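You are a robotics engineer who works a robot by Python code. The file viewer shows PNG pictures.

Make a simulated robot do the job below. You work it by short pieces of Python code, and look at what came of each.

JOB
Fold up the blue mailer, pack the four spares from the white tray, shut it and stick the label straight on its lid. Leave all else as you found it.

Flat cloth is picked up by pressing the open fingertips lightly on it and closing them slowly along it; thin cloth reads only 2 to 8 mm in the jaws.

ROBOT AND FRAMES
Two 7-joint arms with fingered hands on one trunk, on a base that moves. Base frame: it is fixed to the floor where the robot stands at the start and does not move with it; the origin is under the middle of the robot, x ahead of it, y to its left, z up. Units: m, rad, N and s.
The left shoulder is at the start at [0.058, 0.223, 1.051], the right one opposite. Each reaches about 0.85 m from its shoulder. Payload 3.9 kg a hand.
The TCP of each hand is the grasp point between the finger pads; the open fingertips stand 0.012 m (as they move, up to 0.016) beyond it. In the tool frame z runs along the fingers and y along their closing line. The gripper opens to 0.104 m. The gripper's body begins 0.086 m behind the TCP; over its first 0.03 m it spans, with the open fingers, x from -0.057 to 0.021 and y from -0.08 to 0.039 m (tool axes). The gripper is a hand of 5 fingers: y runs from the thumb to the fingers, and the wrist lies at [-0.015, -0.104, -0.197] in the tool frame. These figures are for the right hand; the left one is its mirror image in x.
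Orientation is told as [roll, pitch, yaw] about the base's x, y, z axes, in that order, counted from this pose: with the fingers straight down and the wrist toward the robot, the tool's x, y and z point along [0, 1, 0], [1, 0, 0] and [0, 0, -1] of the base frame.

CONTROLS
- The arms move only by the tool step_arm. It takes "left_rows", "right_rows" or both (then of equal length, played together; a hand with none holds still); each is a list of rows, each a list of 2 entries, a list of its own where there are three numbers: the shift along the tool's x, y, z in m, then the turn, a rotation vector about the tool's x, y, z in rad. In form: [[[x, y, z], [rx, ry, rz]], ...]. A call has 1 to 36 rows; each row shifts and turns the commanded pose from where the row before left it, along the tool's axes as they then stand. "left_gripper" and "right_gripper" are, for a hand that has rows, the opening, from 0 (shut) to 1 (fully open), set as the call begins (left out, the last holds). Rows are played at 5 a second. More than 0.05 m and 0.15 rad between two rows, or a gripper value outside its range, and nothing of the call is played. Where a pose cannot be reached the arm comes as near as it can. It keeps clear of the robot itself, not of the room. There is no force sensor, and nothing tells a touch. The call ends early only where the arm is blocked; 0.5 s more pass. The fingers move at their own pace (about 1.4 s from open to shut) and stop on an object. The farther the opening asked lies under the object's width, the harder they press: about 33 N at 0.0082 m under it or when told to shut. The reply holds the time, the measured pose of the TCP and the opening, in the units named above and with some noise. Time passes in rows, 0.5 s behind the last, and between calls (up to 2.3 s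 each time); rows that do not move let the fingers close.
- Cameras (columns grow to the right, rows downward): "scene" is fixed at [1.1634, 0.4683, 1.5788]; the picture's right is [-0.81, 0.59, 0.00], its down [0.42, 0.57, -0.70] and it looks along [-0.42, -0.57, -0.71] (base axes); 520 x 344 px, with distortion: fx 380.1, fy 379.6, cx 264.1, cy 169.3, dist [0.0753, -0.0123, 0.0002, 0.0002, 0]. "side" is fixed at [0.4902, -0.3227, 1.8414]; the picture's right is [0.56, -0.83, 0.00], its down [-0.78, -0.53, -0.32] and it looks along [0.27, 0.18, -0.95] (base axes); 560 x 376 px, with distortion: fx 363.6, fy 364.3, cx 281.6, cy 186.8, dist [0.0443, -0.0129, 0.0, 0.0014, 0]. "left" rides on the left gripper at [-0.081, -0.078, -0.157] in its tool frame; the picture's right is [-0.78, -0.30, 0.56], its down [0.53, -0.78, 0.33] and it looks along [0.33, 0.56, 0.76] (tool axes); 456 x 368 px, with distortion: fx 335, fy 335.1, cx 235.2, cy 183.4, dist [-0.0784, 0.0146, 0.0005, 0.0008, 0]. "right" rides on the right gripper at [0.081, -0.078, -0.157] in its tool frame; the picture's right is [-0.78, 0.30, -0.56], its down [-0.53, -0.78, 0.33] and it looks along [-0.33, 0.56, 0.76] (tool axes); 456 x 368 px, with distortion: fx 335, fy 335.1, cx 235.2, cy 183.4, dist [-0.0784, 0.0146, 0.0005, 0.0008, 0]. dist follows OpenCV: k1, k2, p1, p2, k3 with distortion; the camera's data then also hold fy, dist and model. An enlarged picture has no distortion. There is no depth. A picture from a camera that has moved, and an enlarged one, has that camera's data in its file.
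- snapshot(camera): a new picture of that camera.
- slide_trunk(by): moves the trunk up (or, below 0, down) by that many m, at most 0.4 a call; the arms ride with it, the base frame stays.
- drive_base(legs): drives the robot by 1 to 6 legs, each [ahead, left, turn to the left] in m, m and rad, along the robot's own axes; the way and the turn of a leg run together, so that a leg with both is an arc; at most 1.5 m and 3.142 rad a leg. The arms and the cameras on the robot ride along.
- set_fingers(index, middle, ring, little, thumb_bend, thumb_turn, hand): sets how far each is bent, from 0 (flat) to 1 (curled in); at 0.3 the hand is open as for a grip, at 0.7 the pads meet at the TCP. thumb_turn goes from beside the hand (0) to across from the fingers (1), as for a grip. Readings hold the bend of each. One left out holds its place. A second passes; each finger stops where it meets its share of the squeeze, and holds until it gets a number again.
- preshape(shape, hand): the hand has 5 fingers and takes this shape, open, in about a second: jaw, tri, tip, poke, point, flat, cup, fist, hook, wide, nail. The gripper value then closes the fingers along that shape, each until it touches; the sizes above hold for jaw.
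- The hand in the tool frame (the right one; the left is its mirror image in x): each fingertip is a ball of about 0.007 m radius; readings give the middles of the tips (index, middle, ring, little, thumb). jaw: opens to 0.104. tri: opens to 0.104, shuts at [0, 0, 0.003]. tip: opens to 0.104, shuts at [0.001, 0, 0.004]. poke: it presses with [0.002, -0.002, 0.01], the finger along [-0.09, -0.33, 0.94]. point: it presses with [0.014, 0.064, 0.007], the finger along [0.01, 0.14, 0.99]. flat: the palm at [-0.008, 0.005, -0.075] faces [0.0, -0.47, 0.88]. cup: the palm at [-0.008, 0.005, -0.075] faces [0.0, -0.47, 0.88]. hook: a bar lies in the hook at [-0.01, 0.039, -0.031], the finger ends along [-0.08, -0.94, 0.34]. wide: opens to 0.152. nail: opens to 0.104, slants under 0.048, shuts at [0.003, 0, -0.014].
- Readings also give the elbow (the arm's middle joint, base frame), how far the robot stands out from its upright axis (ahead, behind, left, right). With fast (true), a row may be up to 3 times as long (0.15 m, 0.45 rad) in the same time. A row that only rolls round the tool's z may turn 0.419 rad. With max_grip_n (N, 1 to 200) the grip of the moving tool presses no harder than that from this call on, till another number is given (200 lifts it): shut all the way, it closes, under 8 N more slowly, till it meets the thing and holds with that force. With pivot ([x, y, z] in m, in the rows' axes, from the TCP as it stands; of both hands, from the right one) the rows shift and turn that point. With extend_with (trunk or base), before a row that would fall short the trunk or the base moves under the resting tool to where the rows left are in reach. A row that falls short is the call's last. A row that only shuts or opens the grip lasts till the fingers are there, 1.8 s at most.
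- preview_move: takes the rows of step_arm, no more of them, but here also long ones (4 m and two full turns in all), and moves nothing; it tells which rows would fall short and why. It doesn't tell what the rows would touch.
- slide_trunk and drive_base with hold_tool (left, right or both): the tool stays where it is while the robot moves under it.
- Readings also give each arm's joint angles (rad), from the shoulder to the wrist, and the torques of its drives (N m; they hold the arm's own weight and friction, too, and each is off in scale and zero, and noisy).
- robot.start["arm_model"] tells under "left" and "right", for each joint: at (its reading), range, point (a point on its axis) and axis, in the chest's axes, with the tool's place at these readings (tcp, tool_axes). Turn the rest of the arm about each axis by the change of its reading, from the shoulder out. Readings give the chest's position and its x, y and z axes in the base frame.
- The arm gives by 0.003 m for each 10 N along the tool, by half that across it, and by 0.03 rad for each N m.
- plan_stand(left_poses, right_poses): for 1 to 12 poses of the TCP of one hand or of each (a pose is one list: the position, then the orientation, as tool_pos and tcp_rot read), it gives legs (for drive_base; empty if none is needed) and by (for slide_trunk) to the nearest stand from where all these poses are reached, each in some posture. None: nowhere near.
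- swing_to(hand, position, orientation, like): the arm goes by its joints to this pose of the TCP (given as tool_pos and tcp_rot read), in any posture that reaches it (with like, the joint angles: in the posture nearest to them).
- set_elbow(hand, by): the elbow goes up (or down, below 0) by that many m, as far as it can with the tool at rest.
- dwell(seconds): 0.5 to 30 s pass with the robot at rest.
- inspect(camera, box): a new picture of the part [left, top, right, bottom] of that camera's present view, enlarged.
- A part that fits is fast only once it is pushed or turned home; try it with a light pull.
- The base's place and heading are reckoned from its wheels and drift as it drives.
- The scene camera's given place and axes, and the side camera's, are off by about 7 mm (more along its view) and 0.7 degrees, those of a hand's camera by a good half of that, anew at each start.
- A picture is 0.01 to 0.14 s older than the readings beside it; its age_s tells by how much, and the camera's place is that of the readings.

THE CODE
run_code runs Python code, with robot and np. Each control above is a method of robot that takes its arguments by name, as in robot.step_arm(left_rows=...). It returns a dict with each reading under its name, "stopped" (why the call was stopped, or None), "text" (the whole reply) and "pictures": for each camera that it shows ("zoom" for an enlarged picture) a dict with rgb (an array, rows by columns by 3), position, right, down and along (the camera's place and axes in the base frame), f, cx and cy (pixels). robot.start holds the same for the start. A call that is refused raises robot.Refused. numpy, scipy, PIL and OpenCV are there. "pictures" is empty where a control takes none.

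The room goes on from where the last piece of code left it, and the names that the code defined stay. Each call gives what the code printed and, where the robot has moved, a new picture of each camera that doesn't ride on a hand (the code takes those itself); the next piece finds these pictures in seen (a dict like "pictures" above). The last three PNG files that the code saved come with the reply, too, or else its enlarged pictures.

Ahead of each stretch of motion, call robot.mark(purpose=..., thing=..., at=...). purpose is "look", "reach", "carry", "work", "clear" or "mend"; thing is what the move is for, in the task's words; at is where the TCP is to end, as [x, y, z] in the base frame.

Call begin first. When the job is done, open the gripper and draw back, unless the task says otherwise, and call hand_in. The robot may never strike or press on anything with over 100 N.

Request:
begin()

```text
The code runs in /workdir/runs/start0.
time: 0.0
left_tool_pos: [0.5022, -0.0452, 1.0273]
left_tcp_rot: [0.002, 0.002, 0.0]
left_width: 0.1035
left_shape: jaw
left_bend: [0.3, 0.3, 0.3, 0.3, 0.3, 0.97]
left_fingertips: [[-0.0062, 0.0575, 0.0024], [0.0108, 0.0592, 0.0048], [0.0284, 0.0595, 0.0], [0.0429, 0.0569, -0.0184], [-0.0007, -0.0589, 0.0017]]
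left_joint angles: [1.847, 0.122, -1.136, 1.655, 1.033, -1.925, 1.314]
left_joint torques: [16.11, 0.58, 8.47, -1.08, -0.87, 0.38, -0.16]
left_elbow: [0.3824, 0.2437, 1.0951]
right_tool_pos: [0.3294, -0.3765, 0.9904]
right_tcp_rot: [0.001, 0.001, -0.002]
right_width: 0.1036
right_shape: jaw
right_bend: [0.3, 0.3, 0.3, 0.3, 0.3, 0.97]
right_fingertips: [[0.0055, 0.0581, 0.0035], [-0.0108, 0.0588, 0.0041], [-0.0279, 0.0591, 0.0004], [-0.0433, 0.0569, -0.0187], [-0.0004, -0.0589, 0.0014]]
right_joint angles: [0.869, 2.297, -0.478, 2.375, 1.915, -0.822, 0.464]
right_joint torques: [1.63, 5.81, 4.58, -5.19, -0.12, 0.5, 0.03]
right_elbow: [-0.0653, -0.4732, 1.2247]
trunk travel left (down, up): [-0.175, 0.216]
robot x, y, heading: [0.0001, 0.0014, -0.003]
stands out: [0.578, 0.424, 0.307, 0.554]
chest position: [0.0178, -0.0017, 1.0568]
chest axes: [[0.9859, 0.0003, -0.1673], [0.0, 1.0, 0.0018], [0.1673, -0.0018, 0.9859]]
at 0 s; pictures: scene, side
```

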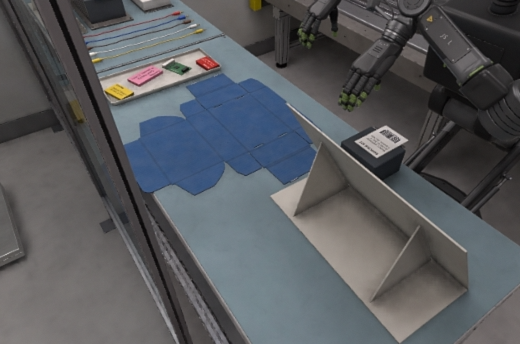

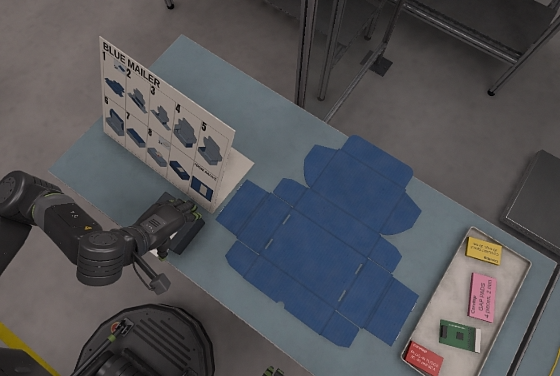

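```python
from PIL import Image
import cv2
print(robot.start.keys())
print({k:v for k,v in robot.start['pictures']['side'].items() if k!='rgb'})
print({k:v for k,v in robot.start['pictures']['scene'].items() if k!='rgb'})
print(robot.start['arm_model'])
r=robot.inspect(camera='side', box=[90,30,240,220])
z=r['pictures']['zoom']; print({k:v for k,v in z.items() if k!='rgb'}, z['rgb'].shape)
r2=robot.inspect(camera='side', box=[205,125,435,355])
r3=robot.inspect(camera='scene', box=[110,60,340,220])
```

```text
dict_keys(['stopped', 'text', 'time', 'left_tool_pos', 'left_tcp_rot', 'left_width', 'left_shape', 'left_bend', 'left_fingertips', 'left_joint angles', 'left_joint torques', 'left_elbow', 'right_tool_pos', 'right_tcp_rot', 'right_width', 'right_shape', 'right_bend', 'right_fingertips', 'right_joint angles', 'right_joint torques', 'right_elbow', 'trunk travel left (down, up)', 'robot x, y, heading', 'stands out', 'chest position', 'chest axes', 'pictures', 'arm_model'])
{'position': array([ 0.4902, -0.3227,  1.8414]), 'right': array([ 0.5603, -0.8283,  0.    ]), 'down': array([-0.7836, -0.5301, -0.3241]), 'along': array([ 0.2684,  0.1816, -0.946 ]), 'f': 363.6, 'cx': 281.6, 'cy': 186.8, 'fy': 364.3, 'dist': array([ 0.0443, -0.0129,  0.    ,  0.0014,  0.    ]), 'model': 'radial', 'age_s': 0.079}
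{'position': array([1.1634, 0.4683, 1.5788]), 'right': array([-0.8059,  0.592 ,  0.    ]), 'down': array([ 0.421 ,  0.573 , -0.7032]), 'along': array([-0.4163, -0.5667, -0.711 ]), 'f': 380.1, 'cx': 264.1, 'cy': 169.3, 'fy': 379.6, 'dist': array([ 0.0753, -0.0123,  0.0002,  0.0002,  0.    ]), 'model': 'radial', 'age_s': 0.081}
{'left': {'at': [1.84708, 0.12252, -1.13551, 1.6544, 1.03358, -1.92492, 1.31458], 'range': [[-1.15192, 2.96706], [-0.40143, 2.56563], [-2.56563, 2.56563], [0.03491, 2.51327], [-2.86234, 2.86234], [-2.00713, 2.00713], [-3.00197, 3.00197]], 'point': [[0.0392, 0.1555, 0.0002], [0.0392, 0.225, 0.0001], [0.133, 0.237, 0.0268], [0.3518, 0.2471, 0.0977], [0.3622, 0.1603, 0.1438], [0.344, -0.026, 0.2289], [0.384, -0.0261, 0.1911]], 'axis': [[-0.0003, -1.0, 0.0018], [-0.2735, 0.0018, 0.9619], [-0.9547, -0.1224, -0.2712], [0.2974, -0.4202, -0.8573], [0.0886, 0.9062, -0.4134], [-0.6645, -0.2554, -0.7023], [-0.7267, 0.0019, 0.6869]], 'slides': [False, False, False, False, False, False, False], 'tcp': [0.4799, -0.0415, 0.0519], 'tool_axes': [[0.0, 1.0, -0.0027], [0.986, 0.0005, 0.167], [0.167, -0.0027, -0.986]]}, 'right': {'at': [0.86935, 2.2965, -0.47857, 2.37557, 1.91463, -0.82118, 0.46373], 'range': [[-1.15192, 2.96706], [-0.40143, 2.56563], [-2.56563, 2.56563], [0.03491, 2.51327], [-2.86234, 2.86234], [-2.00713, 2.00713], [-3.00197, 3.00197]], 'point': [[0.0391, -0.1516, 0.0008], [0.0391, -0.2211, 0.0009], [-0.0108, -0.2946, 0.0431], [-0.1105, -0.472, 0.1507], [-0.014, -0.4551, 0.1639], [0.1803, -0.3879, 0.1655], [0.2203, -0.388, 0.1277]], 'axis': [[-0.0003, -1.0, 0.0018], [-0.6448, -0.0012, -0.7643], [-0.5075, -0.7471, 0.4293], [-0.2103, 0.5906, 0.7791], [0.9451, 0.3268, 0.0073], [0.3065, -0.8937, 0.3276], [0.7271, -0.0023, -0.6866]], 'slides': [False, False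, False, False, False, False, False], 'tcp': [0.3163, -0.3735, -0.0116], 'tool_axes': [[0.0006, 1.0, -0.0027], [0.9859, -0.0001, 0.1675], [0.1675, -0.0028, -0.9859]]}}
{'position': array([ 0.4902, -0.3227,  1.8414]), 'right': array([ 0.5603, -0.8283,  0.    ]), 'down': array([-0.7836, -0.5301, -0.3241]), 'along': array([ 0.2684,  0.1816, -0.946 ]), 'f': 724.6, 'cx': 510.3, 'cy': 309.3, 'age_s': 0.079} (375, 560, 3)
at 0 s; pictures: 002_zoom.png, 003_zoom.png, 004_zoom.png
```

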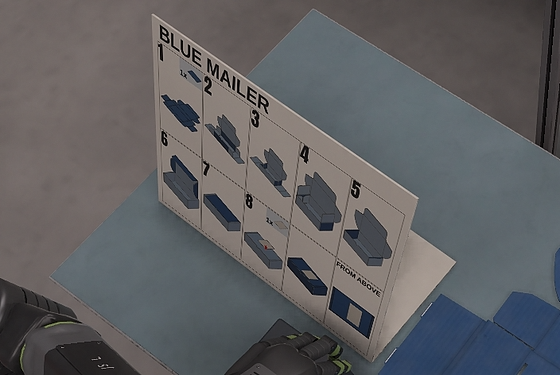

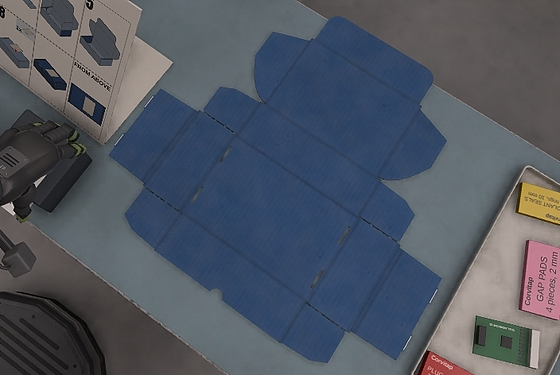

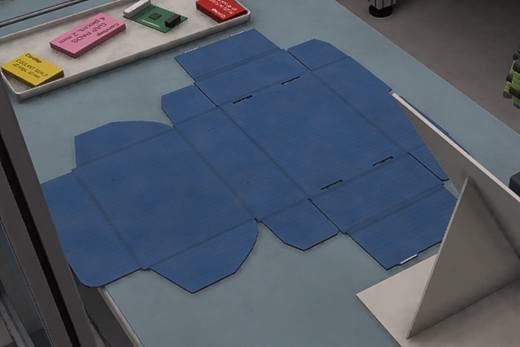

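```python
a=robot.inspect(camera='side', box=[95,45,185,120])
b=robot.inspect(camera='side', box=[150,90,240,180])
c=robot.inspect(camera='side', box=[95,100,185,175])
```

```text
at 0 s; pictures: 005_zoom.png, 006_zoom.png, 007_zoom.png
```

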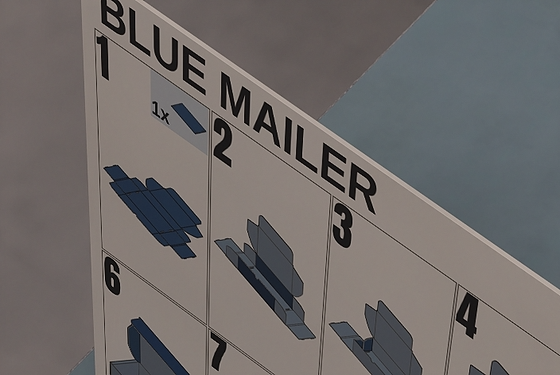

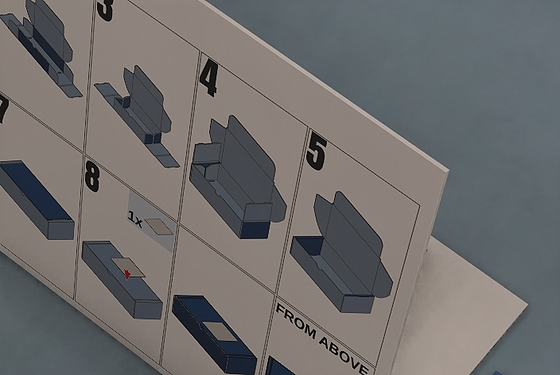

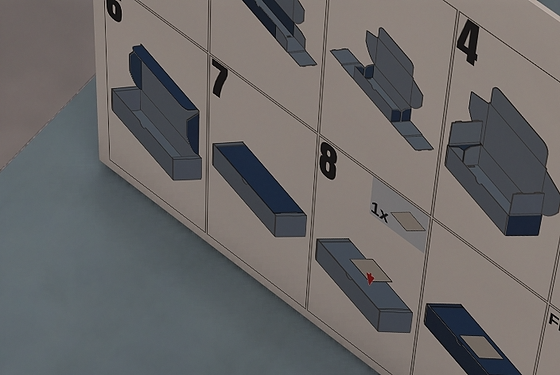

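```python
d=robot.inspect(camera='side', box=[140,140,230,210])
l=robot.snapshot(camera='left'); r=robot.snapshot(camera='right')
Image.fromarray(d['pictures']['zoom']['rgb']).save('a.png')
Image.fromarray(l['pictures']['left']['rgb']).save('b.png')
Image.fromarray(r['pictures']['right']['rgb']).save('c.png')
```

```text
at 0 s; pictures: a.png, b.png, c.png
```

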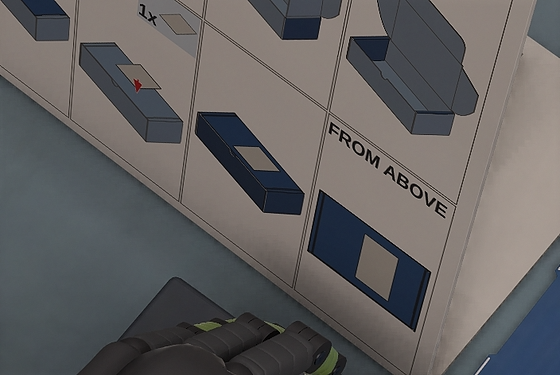

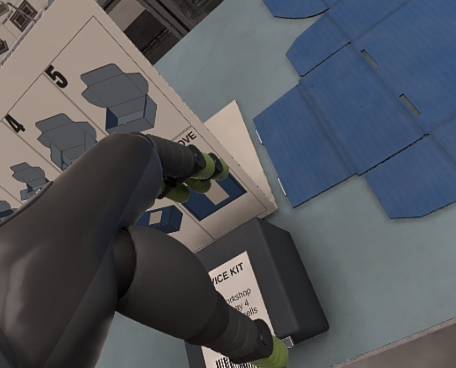

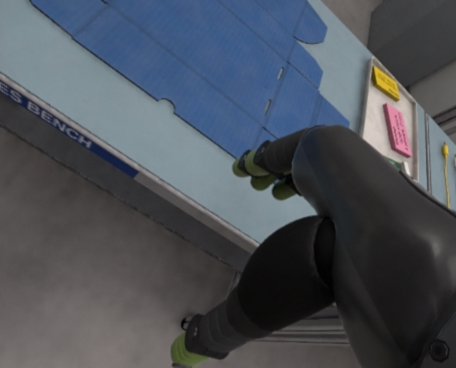

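```python
def cam(p): return {k:(np.array(v) if k!='model' else v) for k,v in p.items()}
def ray(p,u,v):
    fy=p.get('fy',p['f'])
    x=(u-p['cx'])/p['f']; y=(v-p['cy'])/fy
    if 'dist' in p and p['dist'] is not None:
        K=np.array([[p['f'],0,p['cx']],[0,fy,p['cy']],[0,0,1.]])
        x,y=cv2.undistortPoints(np.array([[[u,v]]],float),K,np.array(p['dist'],float))[0,0]
    d=np.array(p['right'])*x+np.array(p['down'])*y+np.array(p['along'])
    return np.array(p['position'],float),d/np.linalg.norm(d)
def onz(p,u,v,z):
    o,d=ray(p,u,v); return o+d*(z-o[2])/d[2]
def proj(p,P):
    P=np.atleast_2d(np.array(P,float)); q=P-np.array(p['position'])
    Rm=np.array([p['right'],p['down'],p['along']]); c=q@Rm.T
    x=c[:,0]/c[:,2]; y=c[:,1]/c[:,2]
    if 'dist' in p and p['dist'] is not None:
        k1,k2,p1,p2,k3=p['dist']; r2=x*x+y*y; s=1+k1*r2+k2*r2**2+k3*r2**3
        x,y=x*s+2*p1*x*y+p2*(r2+2*x*x), y*s+p1*(r2+2*y*y)+2*p2*x*y
    return np.stack([p['f']*x+p['cx'],p.get('fy',p['f'])*y+p['cy']],1)
def tri(*obs):
    A=np.zeros((3,3));b=np.zeros(3);rs=[]
    for p,u,v in obs:
        o,d=ray(p,u,v); M=np.eye(3)-np.outer(d,d); A+=M;b+=M@o; rs.append((o,M))
    X=np.linalg.solve(A,b); return X,[round(float(np.linalg.norm(M@(X-o))),4) for o,M in rs]
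S0=r2['pictures']['zoom']; C0=r3['pictures']['zoom']
L0=l['pictures']['left']; R0=r['pictures']['right']
pairs={'slotL_far':((225,154),(331,184)),'slotL_near':((198,191),(383,161)),'slotR_far':((346,232),(243,99)),'slotR_near':((319,279),(290,80)),
'endR_far':((443,277),(175,56)),'endR_near':((397,359),(253,29)),'endL_far':((160,89),(387,269))}
for k,(a_,b_) in pairs.items(): print(k,tri((S0,*a_),(C0,*b_)))
def plane_view(p,o,ex,ey,w,h,res):
    xs=(np.arange(int(w/res))+.5)*res; ys=(np.arange(int(h/res))+.5)*res
    X,Y=np.meshgrid(xs,ys); P=np.array(o)+X[...,None]*np.array(ex)+Y[...,None]*np.array(ey)
    uv=proj(p,P.reshape(-1,3)).reshape(X.shape+(2,)).astype(np.float32)
    return cv2.remap(p['rgb'],uv[...,0],uv[...,1],cv2.INTER_CUBIC)
Z=robot.inspect(camera='side', box=[90,30,240,220])['pictures']['zoom']
# board corners in the zoom
src=np.float32([[153,16],[417,198],[371,360],[160,205]])
H=cv2.getPerspectiveTransform(src,np.float32([[0,0],[1500,0],[1500,900],[0,900]]))
out=np.zeros((900,1500,3),np.uint8)
for box in [[95,30,185,92],[95,70,185,132],[95,110,185,172],[150,70,240,132],[150,110,240,172],[140,150,230,212]]:
    z=robot.inspect(camera='side',box=box)['pictures']['zoom']
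    Kz=np.array([[z['f'],0,z['cx']],[0,z['f'],z['cy']],[0,0,1]]);KZ=np.array([[Z['f'],0,Z['cx']],[0,Z['f'],Z['cy']],[0,0,1]])
    Hh=H@KZ@np.linalg.inv(Kz)
    w=cv2.warpPerspective(z['rgb'],Hh,(1500,900),flags=cv2.INTER_CUBIC); m=cv2.warpPerspective(np.ones(z['rgb'].shape[:2],np.uint8),Hh,(1500,900),flags=cv2.INTER_NEAREST)
    m=cv2.erode(m,np.ones((9,9),np.uint8))
    out[m>0]=w[m>0]
Image.fromarray(np.clip(out*1.6,0,255).astype(np.uint8)).save('board.png')
```

```text
slotL_far (array([ 0.69738166, -0.19547507,  0.85694745]), [0.0013, 0.0013])
slotL_near (array([ 0.61766674, -0.19172414,  0.85918038]), [0.0044, 0.0044])
slotR_far (array([ 0.6956302 , -0.42672652,  0.85825312]), [0.0057, 0.0057])
slotR_near (array([ 0.61009589, -0.42909354,  0.85482897]), [0.0046, 0.0046])
endR_far (array([ 0.72104076, -0.58871383,  0.85729179]), [0.0055, 0.0055])
endR_near (array([ 0.57683976, -0.5877207 ,  0.85327568]), [0.0042, 0.0042])
endL_far (array([ 0.73096638, -0.03543398,  0.85476896]), [0.0015, 0.0015])
at 0 s; pictures: board.png
```

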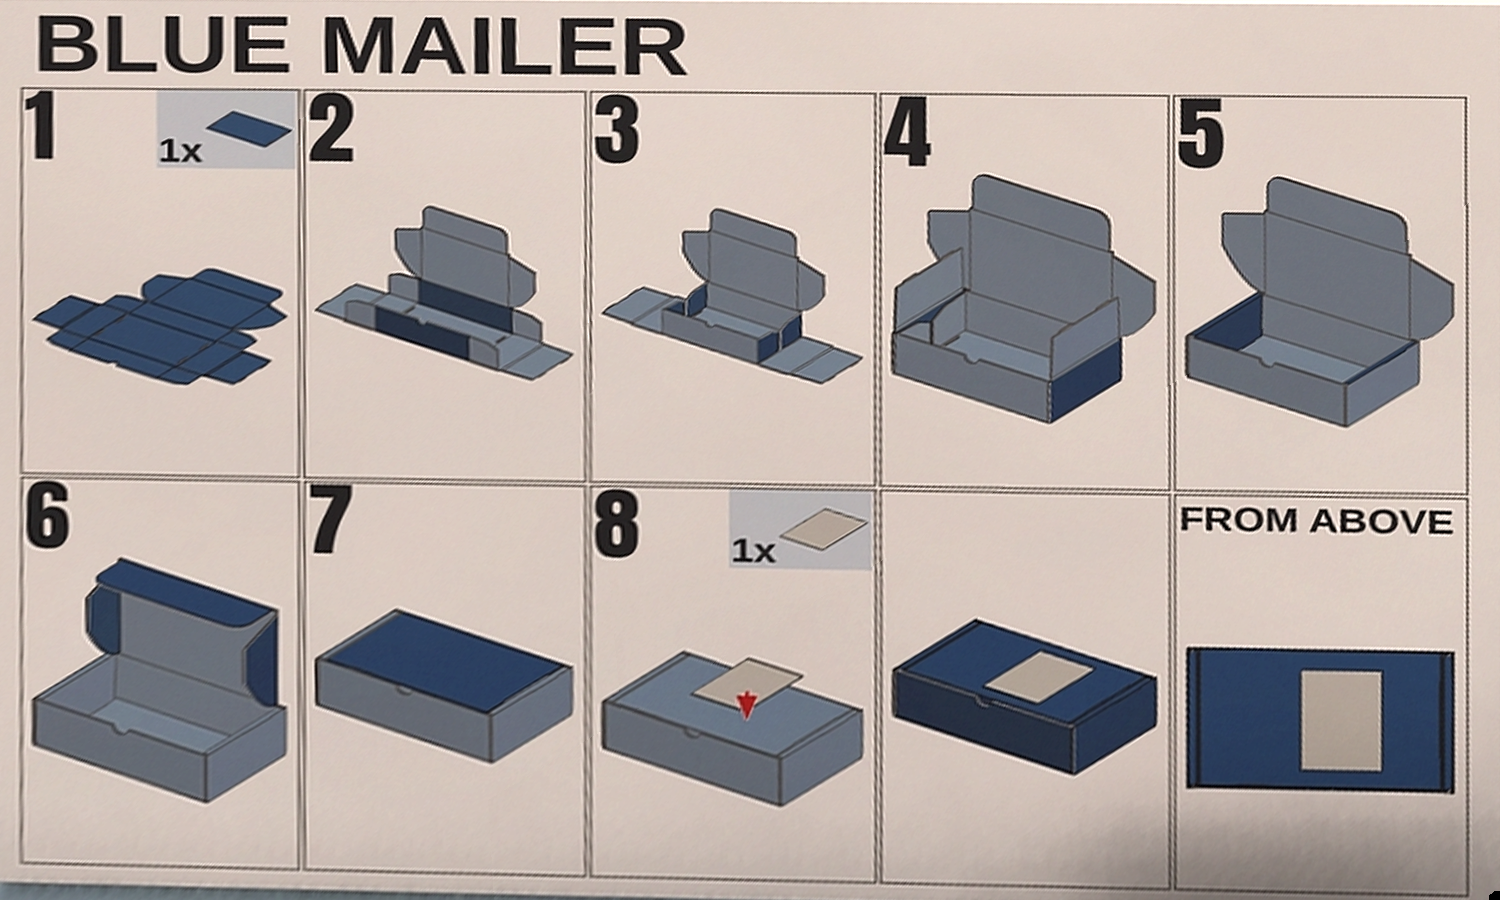

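```python
from PIL import ImageDraw
def topview(pics,z,x0,x1,y0,y1,res,grid=0.05,gain=1.5):
    # picture up = +x, picture right = -y
    out=None
    for p in pics:
        im=plane_view(p,[x1,y1,z],[0,-1,0],[-1,0,0],y1-y0,x1-x0,res)
        q=dict(p); q['rgb']=np.ones(p['rgb'].shape[:2],np.uint8)*255; q['rgb'][:3]=0;q['rgb'][-3:]=0;q['rgb'][:,:3]=0;q['rgb'][:,-3:]=0
        m=plane_view(q,[x1,y1,z],[0,-1,0],[-1,0,0],y1-y0,x1-x0,res)>250
        if out is None: out=np.zeros_like(im)
        out[m]=im[m]
    I=Image.fromarray(np.clip(out*float(gain),0,255).astype(np.uint8)); d=ImageDraw.Draw(I)
    if grid:
        for x in np.arange(np.ceil(x0/grid)*grid,x1,grid):
            v=(x1-x)/res; d.line([(0,v),(12,v)],fill=(255,255,0)); d.text((14,v-5),f'{x:.2f}',fill=(255,255,0))
            for y in np.arange(np.ceil(y0/grid)*grid,y1,grid):
                u=(y1-y)/res; d.ellipse([u-1,v-1,u+1,v+1],fill=(255,255,0))
        for y in np.arange(np.ceil(y0/grid)*grid,y1,grid):
            u=(y1-y)/res; d.line([(u,0),(u,12)],fill=(255,255,0)); d.text((u-12,14),f'{y:.2f}',fill=(255,255,0))
    return I
def zoom(c,box): return robot.inspect(camera=c,box=[int(b) for b in box])['pictures']['zoom']
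tiles=[robot.start['pictures']['side']]
for u in (150,245,340,435):
    for v in (125,188,251,305):
        tiles.append(zoom('side',[u,v,u+105,v+70]))
side_tiles0=tiles
topview(tiles,0.856,0.42,1.02,-0.82,0.13,0.0006).save('top.png')
tl=[robot.start['pictures']['scene']]
for u in (85,170,255,335):
    for v in (45,100,155):
        tl.append(zoom('scene',[u,v,u+95,v+63]))
scene_tiles0=tl
topview(tl,0.856,0.42,1.02,-0.82,0.13,0.0006).save('top2.png')
topview([R0,L0],0.856,0.42,1.02,-0.82,0.13,0.0006).save('top3.png')
```

```text
at 0 s; pictures: top.png, top2.png, top3.png
```

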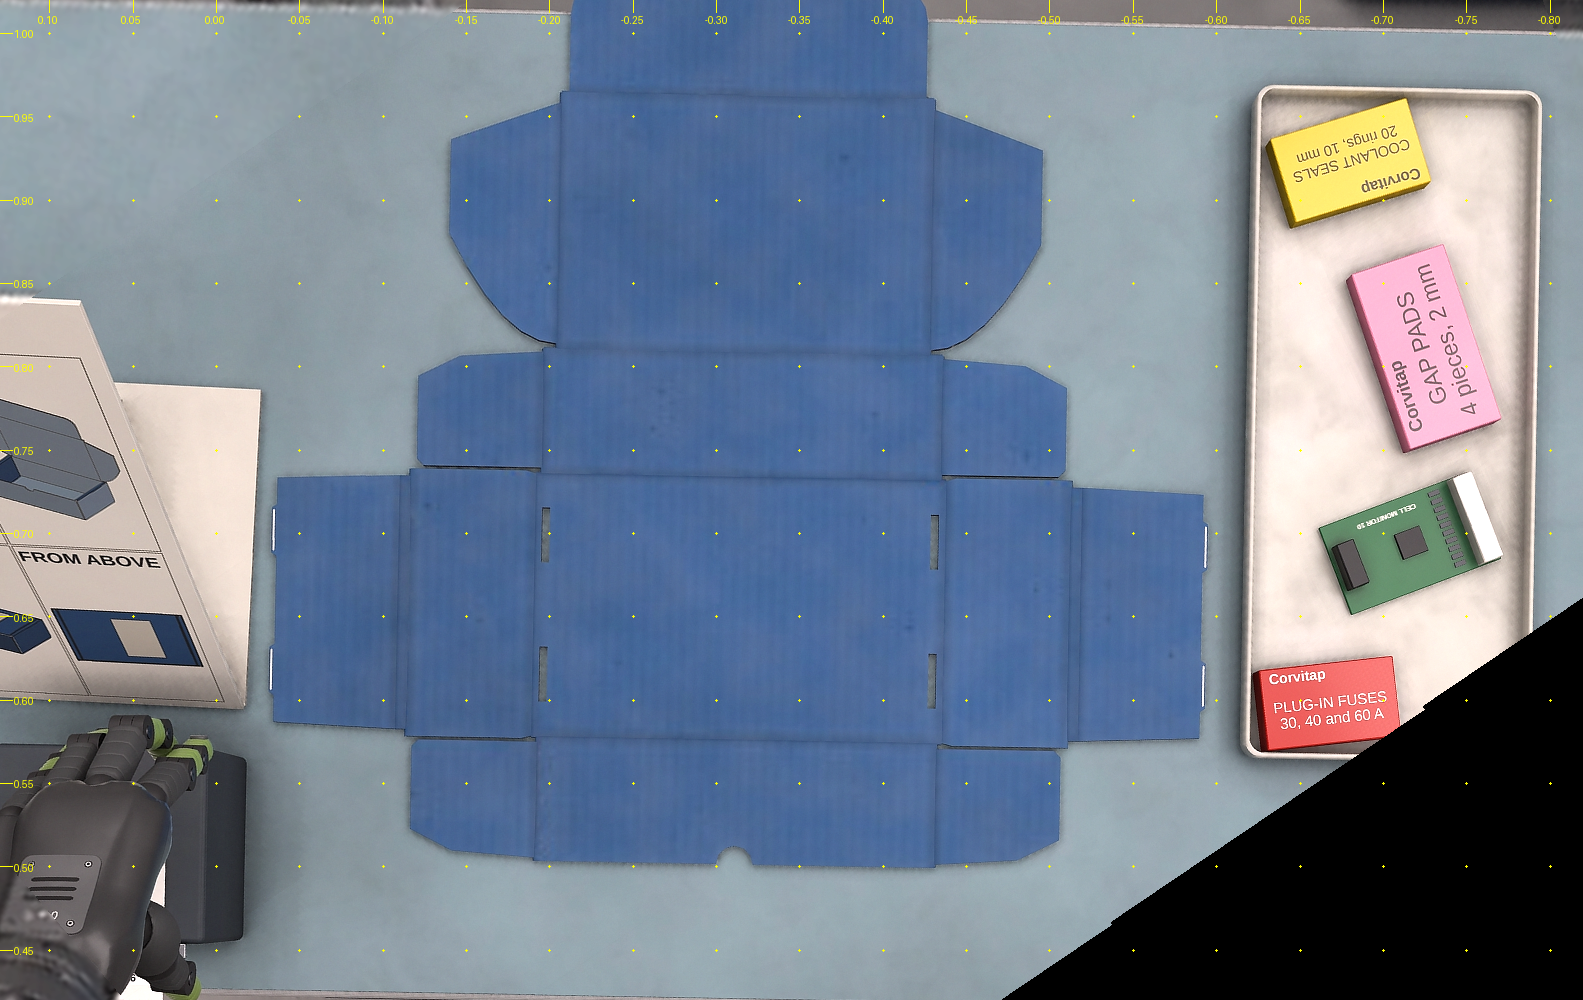

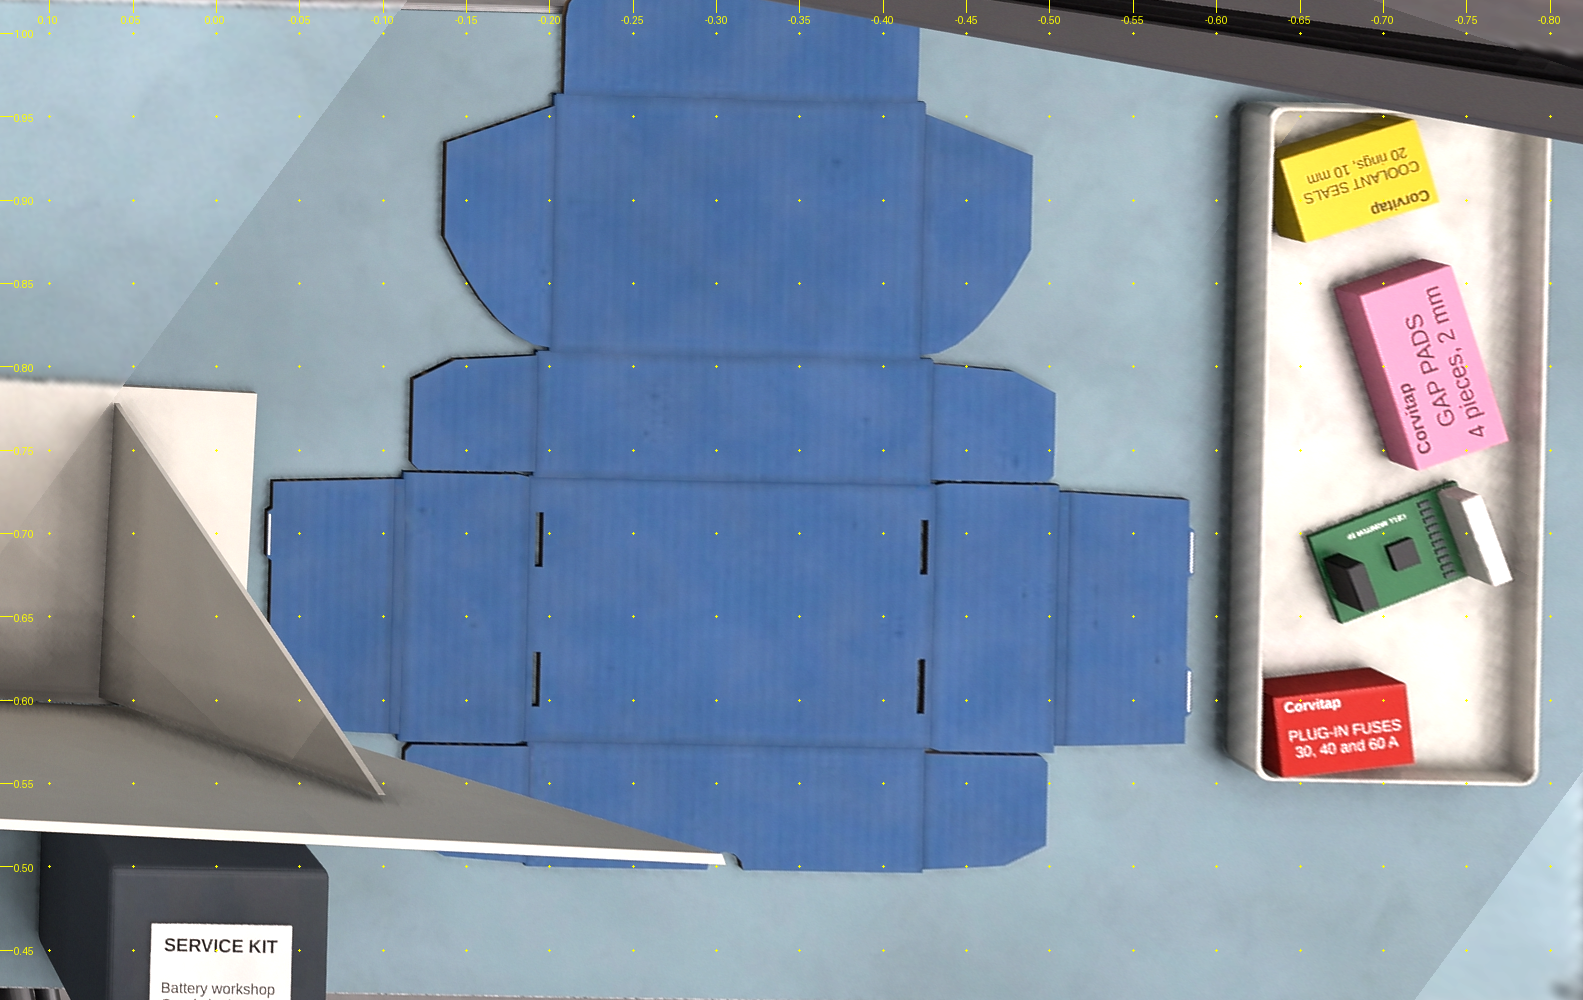

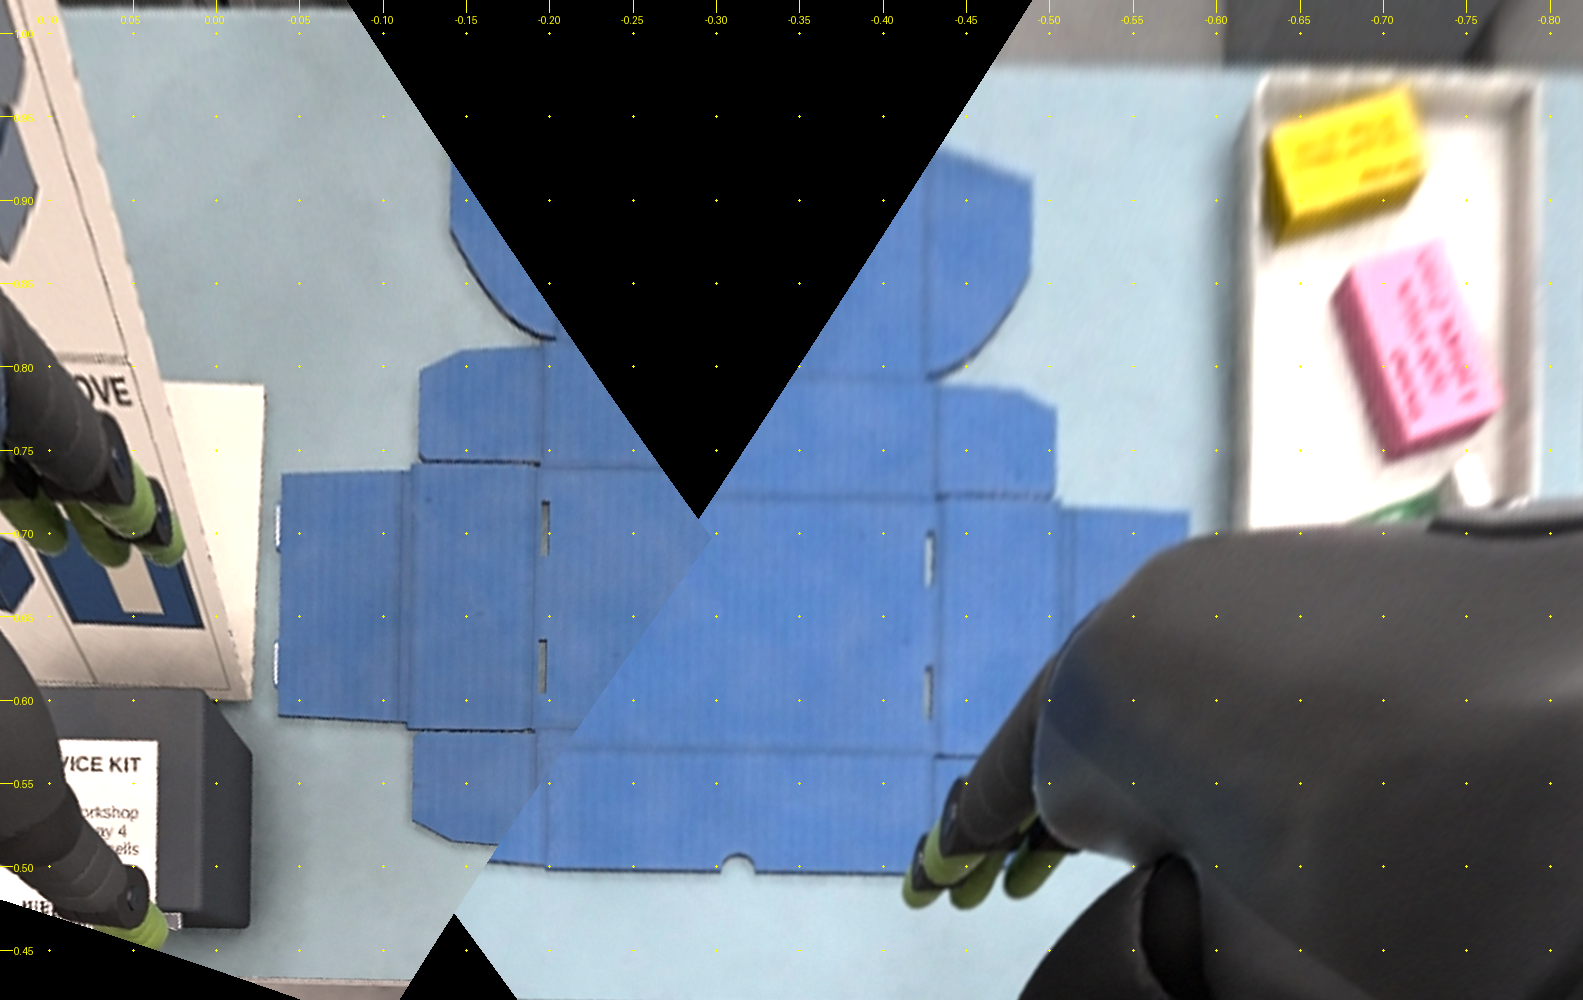

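```python
a=zoom('scene',[335,115,420,185]); b=zoom('scene',[150,150,240,210]); c=zoom('scene',[255,145,335,195])
```

```text
at 0 s; pictures: 046_zoom.png, 047_zoom.png, 048_zoom.png
```

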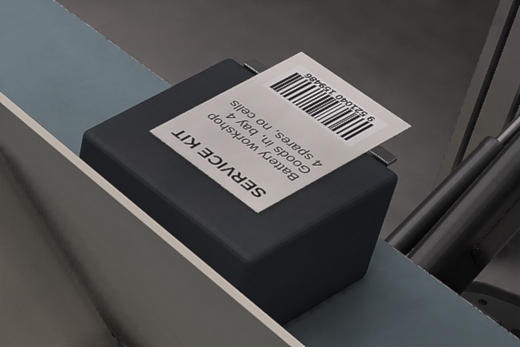

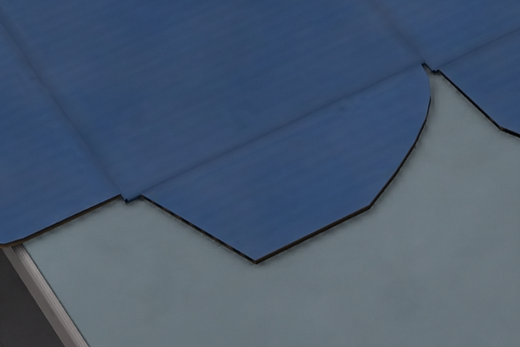

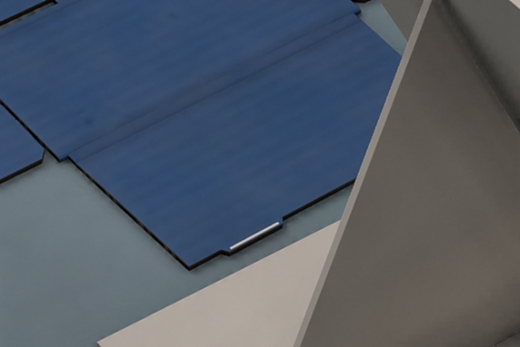

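```python
a=zoom('left',[230,70,390,230]); b=zoom('left',[170,210,370,368]); c=zoom('right',[90,40,270,180])
```

```text
at 0 s; pictures: 049_zoom.png, 050_zoom.png, 051_zoom.png
```

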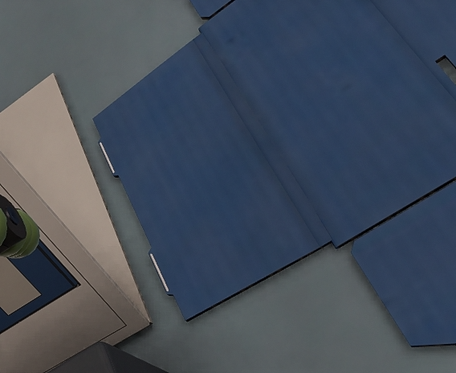

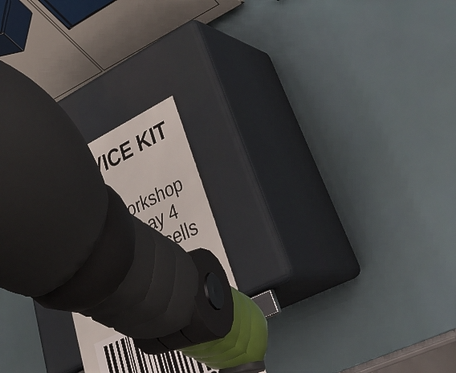

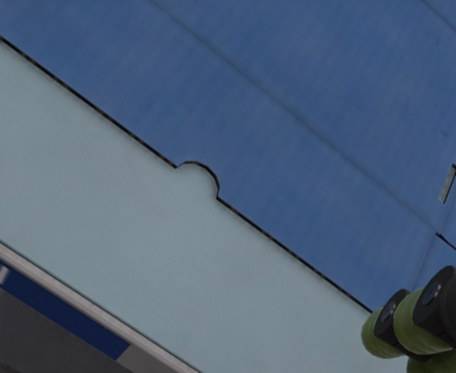

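```python
from scipy.ndimage import map_coordinates
from scipy.optimize import least_squares
from scipy.spatial.transform import Rotation as Rot
def px2w(u,v): return np.array([1.02-v*0.0006,0.13-u*0.0006])
# corners: (prev, corner, next) in px of the first top view
CN={'EL_far':((400,476),(278,478),(277,505)),'EL_near':((275,693),(274,721),(400,729)),
'ER_far':((1075,487),(1203,495),(1203,520)),'ER_near':((1200,712),(1199,738),(1070,741)),
'FL_a':((412,750),(411,828),(446,849)),'FL_b':((411,828),(446,849),(530,858)),
'FR_a':((1060,760),(1059,839),(1021,860)),'FR_b':((1059,839),(1021,860),(938,865)),
'BL_a':((418,455),(419,376),(461,355)),'BL_b':((419,376),(461,355),(540,351)),
'BR_a':((1066,468),(1067,388),(1026,366)),'BR_b':((1067,388),(1026,366),(946,359)),
'DL_a':((450,236),(451,139),(558,104)),'DR_a':((1042,244),(1043,150),(937,111)),
'notch':((720,862),(733,847),(750,863)),
'sLf':((546,508),(546,535),(546,562)),'sLn':((543,647),(543,673),(543,700)),'sRf':((935,515),(935,542),(935,569)),'sRn':((932,654),(932,681),(932,708))}
def best_zoom(c,P,half=0.03,base=None):
    base=base or {'side':robot.start['pictures']['side'],'scene':robot.start['pictures']['scene'],'left':L0,'right':R0}[c]
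    uv=proj(base,P)[0]; H_,W_=base['rgb'].shape[:2]
    if not(5<uv[0]<W_-5 and 5<uv[1]<H_-5): return None
    w=W_/6; h=H_/6
    u0=np.clip(uv[0]-w/2,0,W_-w-1); v0=np.clip(uv[1]-h/2,0,H_-h-1)
    return zoom(c,[u0,v0,u0+w,v0+h])
ZZ={}
for k,(a_,b_,c_) in CN.items():
    P=np.r_[px2w(*b_),0.856]
    for c in ('side','scene','left','right'):
        ZZ[k,c]=best_zoom(c,P)
def crop(k,c,half=0.02,res=0.0002):
    P=np.r_[px2w(*CN[k][1]),0.856]
    if ZZ[k,c] is None: return np.zeros((200,200,3),np.uint8)
    im=plane_view(ZZ[k,c],P+[half,half,0],[0,-1,0],[-1,0,0],2*half+1e-9,2*half+1e-9,res)
    return np.clip(im*1.7,0,255).astype(np.uint8)
keys=list(CN)
for n,ks in enumerate([keys[:7],keys[7:14],keys[14:]]):
    M=np.vstack([np.hstack([cv2.copyMakeBorder(crop(k,c)[:199,:199],0,1,0,1,cv2.BORDER_CONSTANT,value=(255,255,255)) for k in ks]) for c in ('side','scene','left','right')])
    Image.fromarray(M).save(f'm{n}.png'); print(ks)
```

```text
['EL_far', 'EL_near', 'ER_far', 'ER_near', 'FL_a', 'FL_b', 'FR_a']
['FR_b', 'BL_a', 'BL_b', 'BR_a', 'BR_b', 'DL_a', 'DR_a']
['notch', 'sLf', 'sLn', 'sRf', 'sRn']
at 0 s; pictures: m0.png, m1.png, m2.png
```

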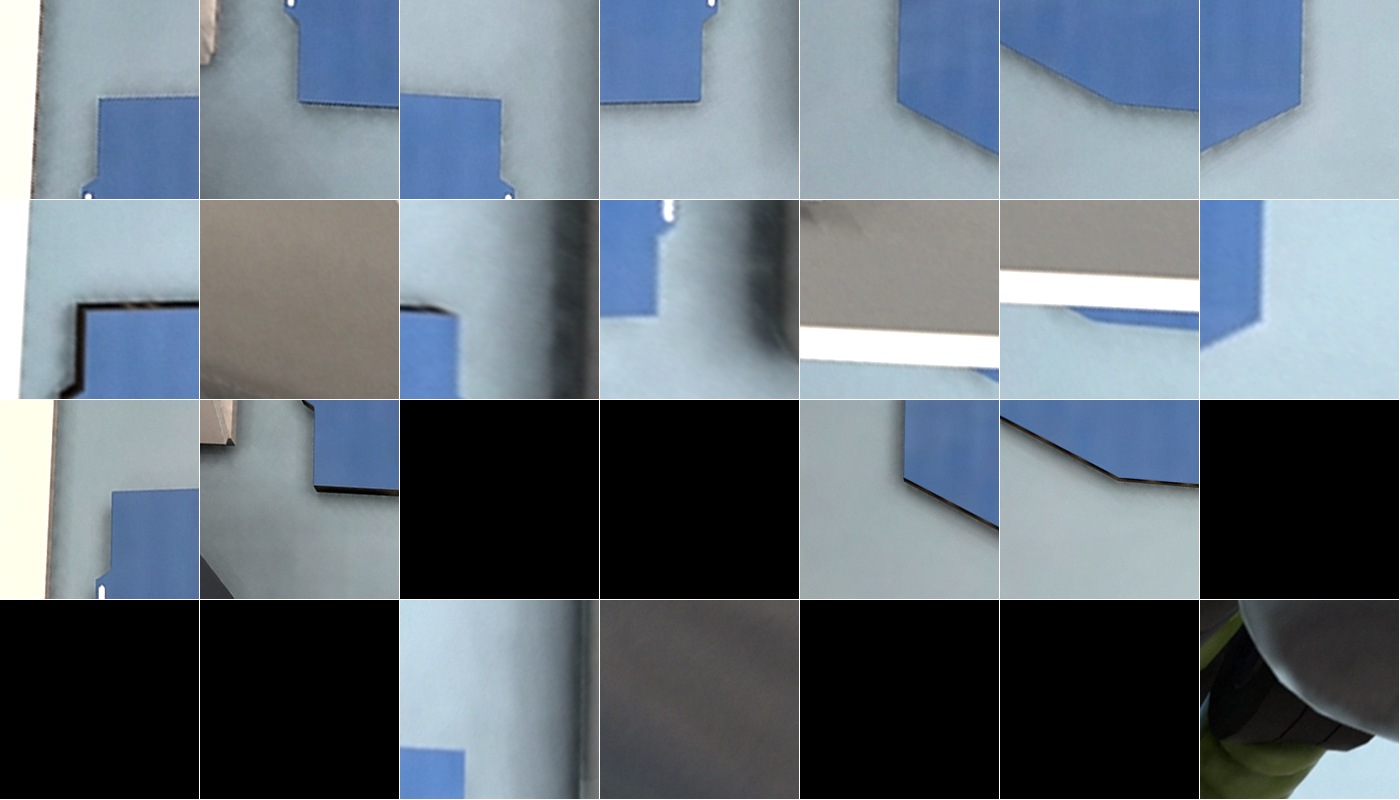

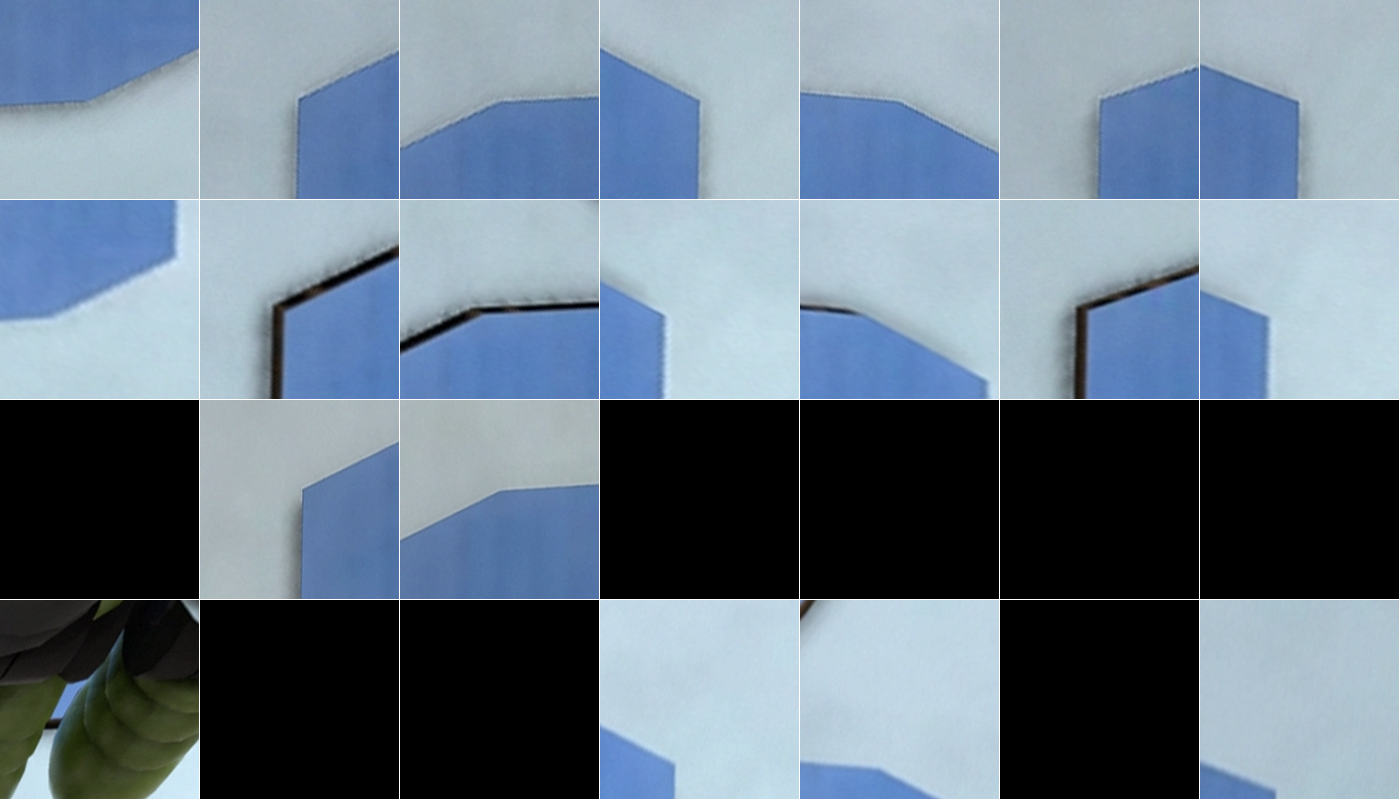

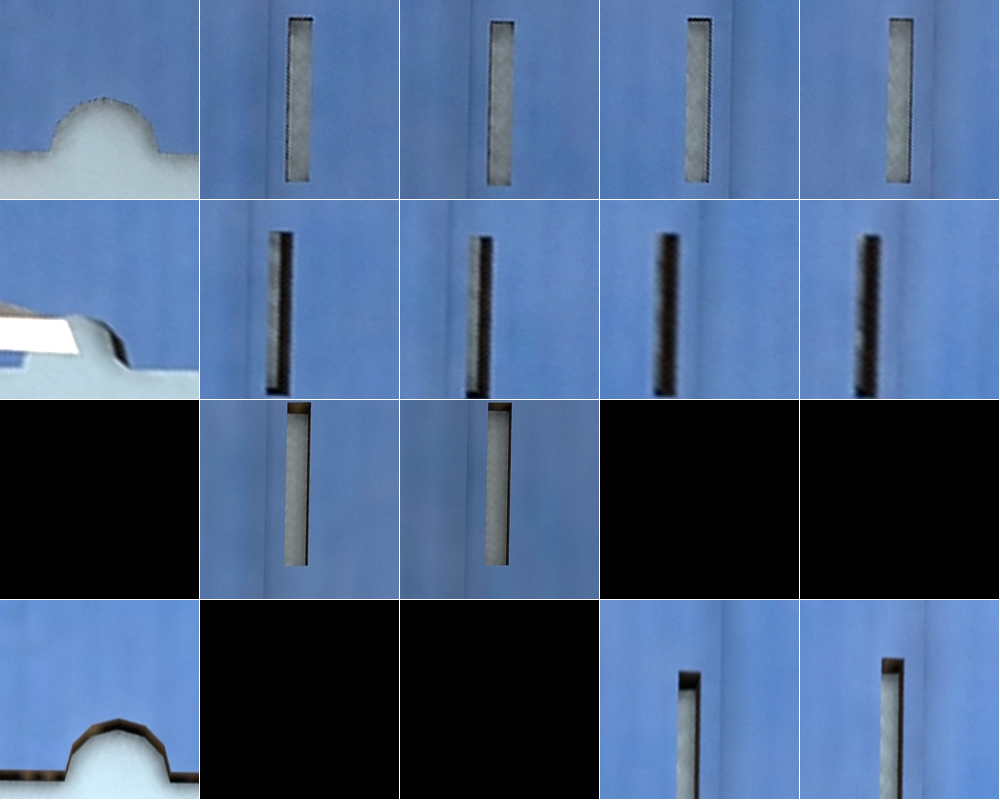

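```python
OB={('EL_far',0):dict(side=(99,98.5),scene=(84,110),left=(112,91)),('EL_near',0):dict(side=(99,101),left=(115,86)),
('ER_far',0):dict(side=(101,99),scene=(59,115),right=(65,150)),('ER_near',0):dict(side=(101,100),scene=(57,116)),
('FL_a',0):dict(side=(98,101),left=(104,78)),('FL_b',0):dict(side=(115,103),scene=(91,122),left=(119,78)),('FR_a',0):dict(side=(101,103),scene=(62,121)),
('FR_b',0):dict(side=(88,101),scene=(51,117)),('BL_a',0):dict(side=(99,99),scene=(84,110),left=(103,90)),('BL_b',0):dict(side=(100,101.5),scene=(83,114),left=(100,91)),
('BR_a',0):dict(side=(100,101),scene=(64,116),right=(75,165)),('BR_b',0):dict(side=(101,101),scene=(65,115),right=(81,169)),
('DL_a',0):dict(side=(100,100),scene=(88,110)),('DR_a',0):dict(side=(99,102),scene=(68,118),right=(76,191)),
('notch',0):dict(side=(160,154),scene=(130,169),right=(170,172)),('notch',1):dict(side=(51,151),scene=(23,166),right=(65,170)),
('sLf',0):dict(side=(88,17),scene=(69,31),left=(88,2)),('sLf',1):dict(side=(113,17),scene=(94,32),left=(111,2)),('sLf',2):dict(side=(85,182),scene=(66,195),left=(85,165)),('sLf',3):dict(side=(109,182),scene=(90,196),left=(108,166)),
('sLn',0):dict(side=(90,21),scene=(69,36),left=(89,3)),('sLn',1):dict(side=(115,21),scene=(94,37),left=(112,3)),('sLn',2):dict(side=(87,186),left=(86,165)),('sLn',3):dict(side=(111,186),left=(109,166)),
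('sRf',0):dict(side=(88,17),scene=(56,33),right=(79,71)),('sRf',1):dict(side=(112,17),scene=(80,33),right=(101,71)),('sRf',2):dict(side=(85,182),scene=(53,196)),('sRf',3):dict(side=(109,183),scene=(77,196)),
('sRn',0):dict(side=(90,18),scene=(58,35),right=(82,58)),('sRn',1):dict(side=(114,18),scene=(81,35),right=(104,58)),('sRn',2):dict(side=(87,183),scene=(55,197)),('sRn',3):dict(side=(111,183),scene=(78,198))}
BASE={'side':robot.start['pictures']['side'],'scene':robot.start['pictures']['scene'],'left':L0,'right':R0}
def axes(p): return np.array([p['right'],p['down'],p['along']],float)
obs=[]  # (key, cam, unit dir in camera coords)
for k,d in OB.items():
    c0=px2w(*CN[k[0]][1])
    for c,(u,v) in d.items():
        P=np.array([c0[0]+0.02-v*0.0002,c0[1]+0.02-u*0.0002,0.856]); q=axes(BASE[c])@(P-BASE[c]['position'])
        obs.append((k,c,q/np.linalg.norm(q)))
PK=list(OB); cams=['side','scene','left','right']
def unpack(x):
    C={c:(BASE[c]['position']+x[6*i:6*i+3], axes(BASE[c])@Rot.from_rotvec(x[6*i+3:6*i+6]).as_matrix().T) for i,c in enumerate(cams)}
    Pp={k:x[24+3*i:27+3*i] for i,k in enumerate(PK)}
    return C,Pp
def resid(x):
    C,Pp=unpack(x); r=[]
    for k,c,q in obs:
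        v=C[c][1]@(Pp[k]-C[c][0]); r+=list((v-q*(v@q))/0.00025)
    for i,c in enumerate(cams):
        s=1 if i<2 else .55
        r+=list(x[6*i:6*i+3]/(0.005*s))+list(x[6*i+3:6*i+6]/(0.007*s))
    for k in PK:
        if k[0][0]=='s': r.append((Pp[k][2]-x[-1])/0.0001)
    return np.array(r)
x0=np.r_[np.zeros(24),np.concatenate([np.r_[px2w(*CN[k[0]][1]),0.856] for k in PK]),0.856]
sol=least_squares(resid,x0); C,Pp=unpack(sol.x)
print(sol.cost, sol.x[:24].reshape(4,6).round(4), sol.x[-1])
cov=np.linalg.inv(sol.jac.T@sol.jac); print('sd z',np.sqrt(cov[-1,-1]))
for k in PK: print(k,Pp[k].round(4), round((Pp[k][2]-sol.x[-1])*1000,1))
```

```text
17.354727232606 [[ 0.0014 -0.0007 -0.004  -0.0026 -0.0039  0.0003]
 [ 0.0027  0.0056 -0.0089 -0.0091 -0.0042  0.0072]
 [-0.0003 -0.0019  0.001   0.0022  0.0059 -0.0016]
 [-0.0009  0.0004  0.0029 -0.0003 -0.0023 -0.0019]] 0.8486639044872173
sd z 0.0025511164770991666
('EL_far', 0) [ 0.7397 -0.0388  0.8483] -0.4
('EL_near', 0) [ 0.5929 -0.0361  0.8466] -2.0
('ER_far', 0) [ 0.7298 -0.5964  0.849 ] 0.3
('ER_near', 0) [ 0.5829 -0.594   0.8488] 0.1
('FL_a', 0) [ 0.5284 -0.1184  0.8466] -2.1
('FL_b', 0) [ 0.515  -0.1431  0.8482] -0.5
('FR_a', 0) [ 0.5213 -0.5095  0.8488] 0.2
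('FR_b', 0) [ 0.5092 -0.4841  0.8486] -0.0
('BL_a', 0) [ 0.8012 -0.1236  0.8486] -0.0
('BL_b', 0) [ 0.8132 -0.1489  0.8488] 0.1
('BR_a', 0) [ 0.7939 -0.5142  0.8488] 0.2
('BR_b', 0) [ 0.8072 -0.4898  0.8486] -0.1
('DL_a', 0) [ 0.9439 -0.143   0.849 ] 0.4
('DR_a', 0) [ 0.9372 -0.4997  0.8491] 0.4
('notch', 0) [ 0.5065 -0.3251  0.8483] -0.3
('notch', 1) [ 0.507  -0.3033  0.8483] -0.4
('sLf', 0) [ 0.7218 -0.198   0.8487] 0.0
('sLf', 1) [ 0.7217 -0.2029  0.8487] 0.0
('sLf', 2) [ 0.6888 -0.1974  0.8487] 0.0
('sLf', 3) [ 0.6887 -0.2022  0.8487] 0.0
('sLn', 0) [ 0.6378 -0.1965  0.8486] -0.0
('sLn', 1) [ 0.6377 -0.2014  0.8487] -0.0
('sLn', 2) [ 0.6047 -0.1959  0.8487] -0.0
('sLn', 3) [ 0.6046 -0.2007  0.8487] -0.0
('sRf', 0) [ 0.7176 -0.4323  0.8487] 0.0
('sRf', 1) [ 0.7176 -0.4371  0.8487] 0.0
('sRf', 2) [ 0.6847 -0.4317  0.8487] -0.0
('sRf', 3) [ 0.6846 -0.4366  0.8487] -0.0
('sRn', 0) [ 0.6335 -0.4309  0.8487] 0.0
('sRn', 1) [ 0.6336 -0.4356  0.8487] -0.0
('sRn', 2) [ 0.6007 -0.4304  0.8487] -0.0
('sRn', 3) [ 0.6006 -0.4351  0.8487] -0.0
at 0 s; pictures: none, as the robot has not moved
```

```python
a=zoom('scene',[325,45,415,115]); b=zoom('left',[140,125,250,215]); c=zoom('right',[215,125,325,215]); d=zoom('scene',[275,0,365,60]); e=zoom('right',[150,290,250,368]); f_=zoom('side',[130,180,224,260])
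def save_m(ims,name,cols=2,gain=1.6):
    h=max(i.shape[0] for i in ims); w=max(i.shape[1] for i in ims)
    rows=(len(ims)+cols-1)//cols; M=np.zeros((rows*h,cols*w,3),np.uint8)
    for n,i in enumerate(ims): M[(n//cols)*h:(n//cols)*h+i.shape[0],(n%cols)*w:(n%cols)*w+i.shape[1]]=np.clip(255*(i/255.)**(1/gain),0,255)
    Image.fromarray(M).save(name)
save_m([x['rgb'] for x in (a,b,c,d,e,f_)],'h.png',3)
save_m([robot.start['pictures']['side']['rgb'],robot.start['pictures']['scene']['rgb'],zoom('scene',[340,0,520,230])['rgb'],zoom('side',[0,160,280,376])['rgb']],'h2.png',2)
```

```text
at 0 s; pictures: h.png, h2.png
```

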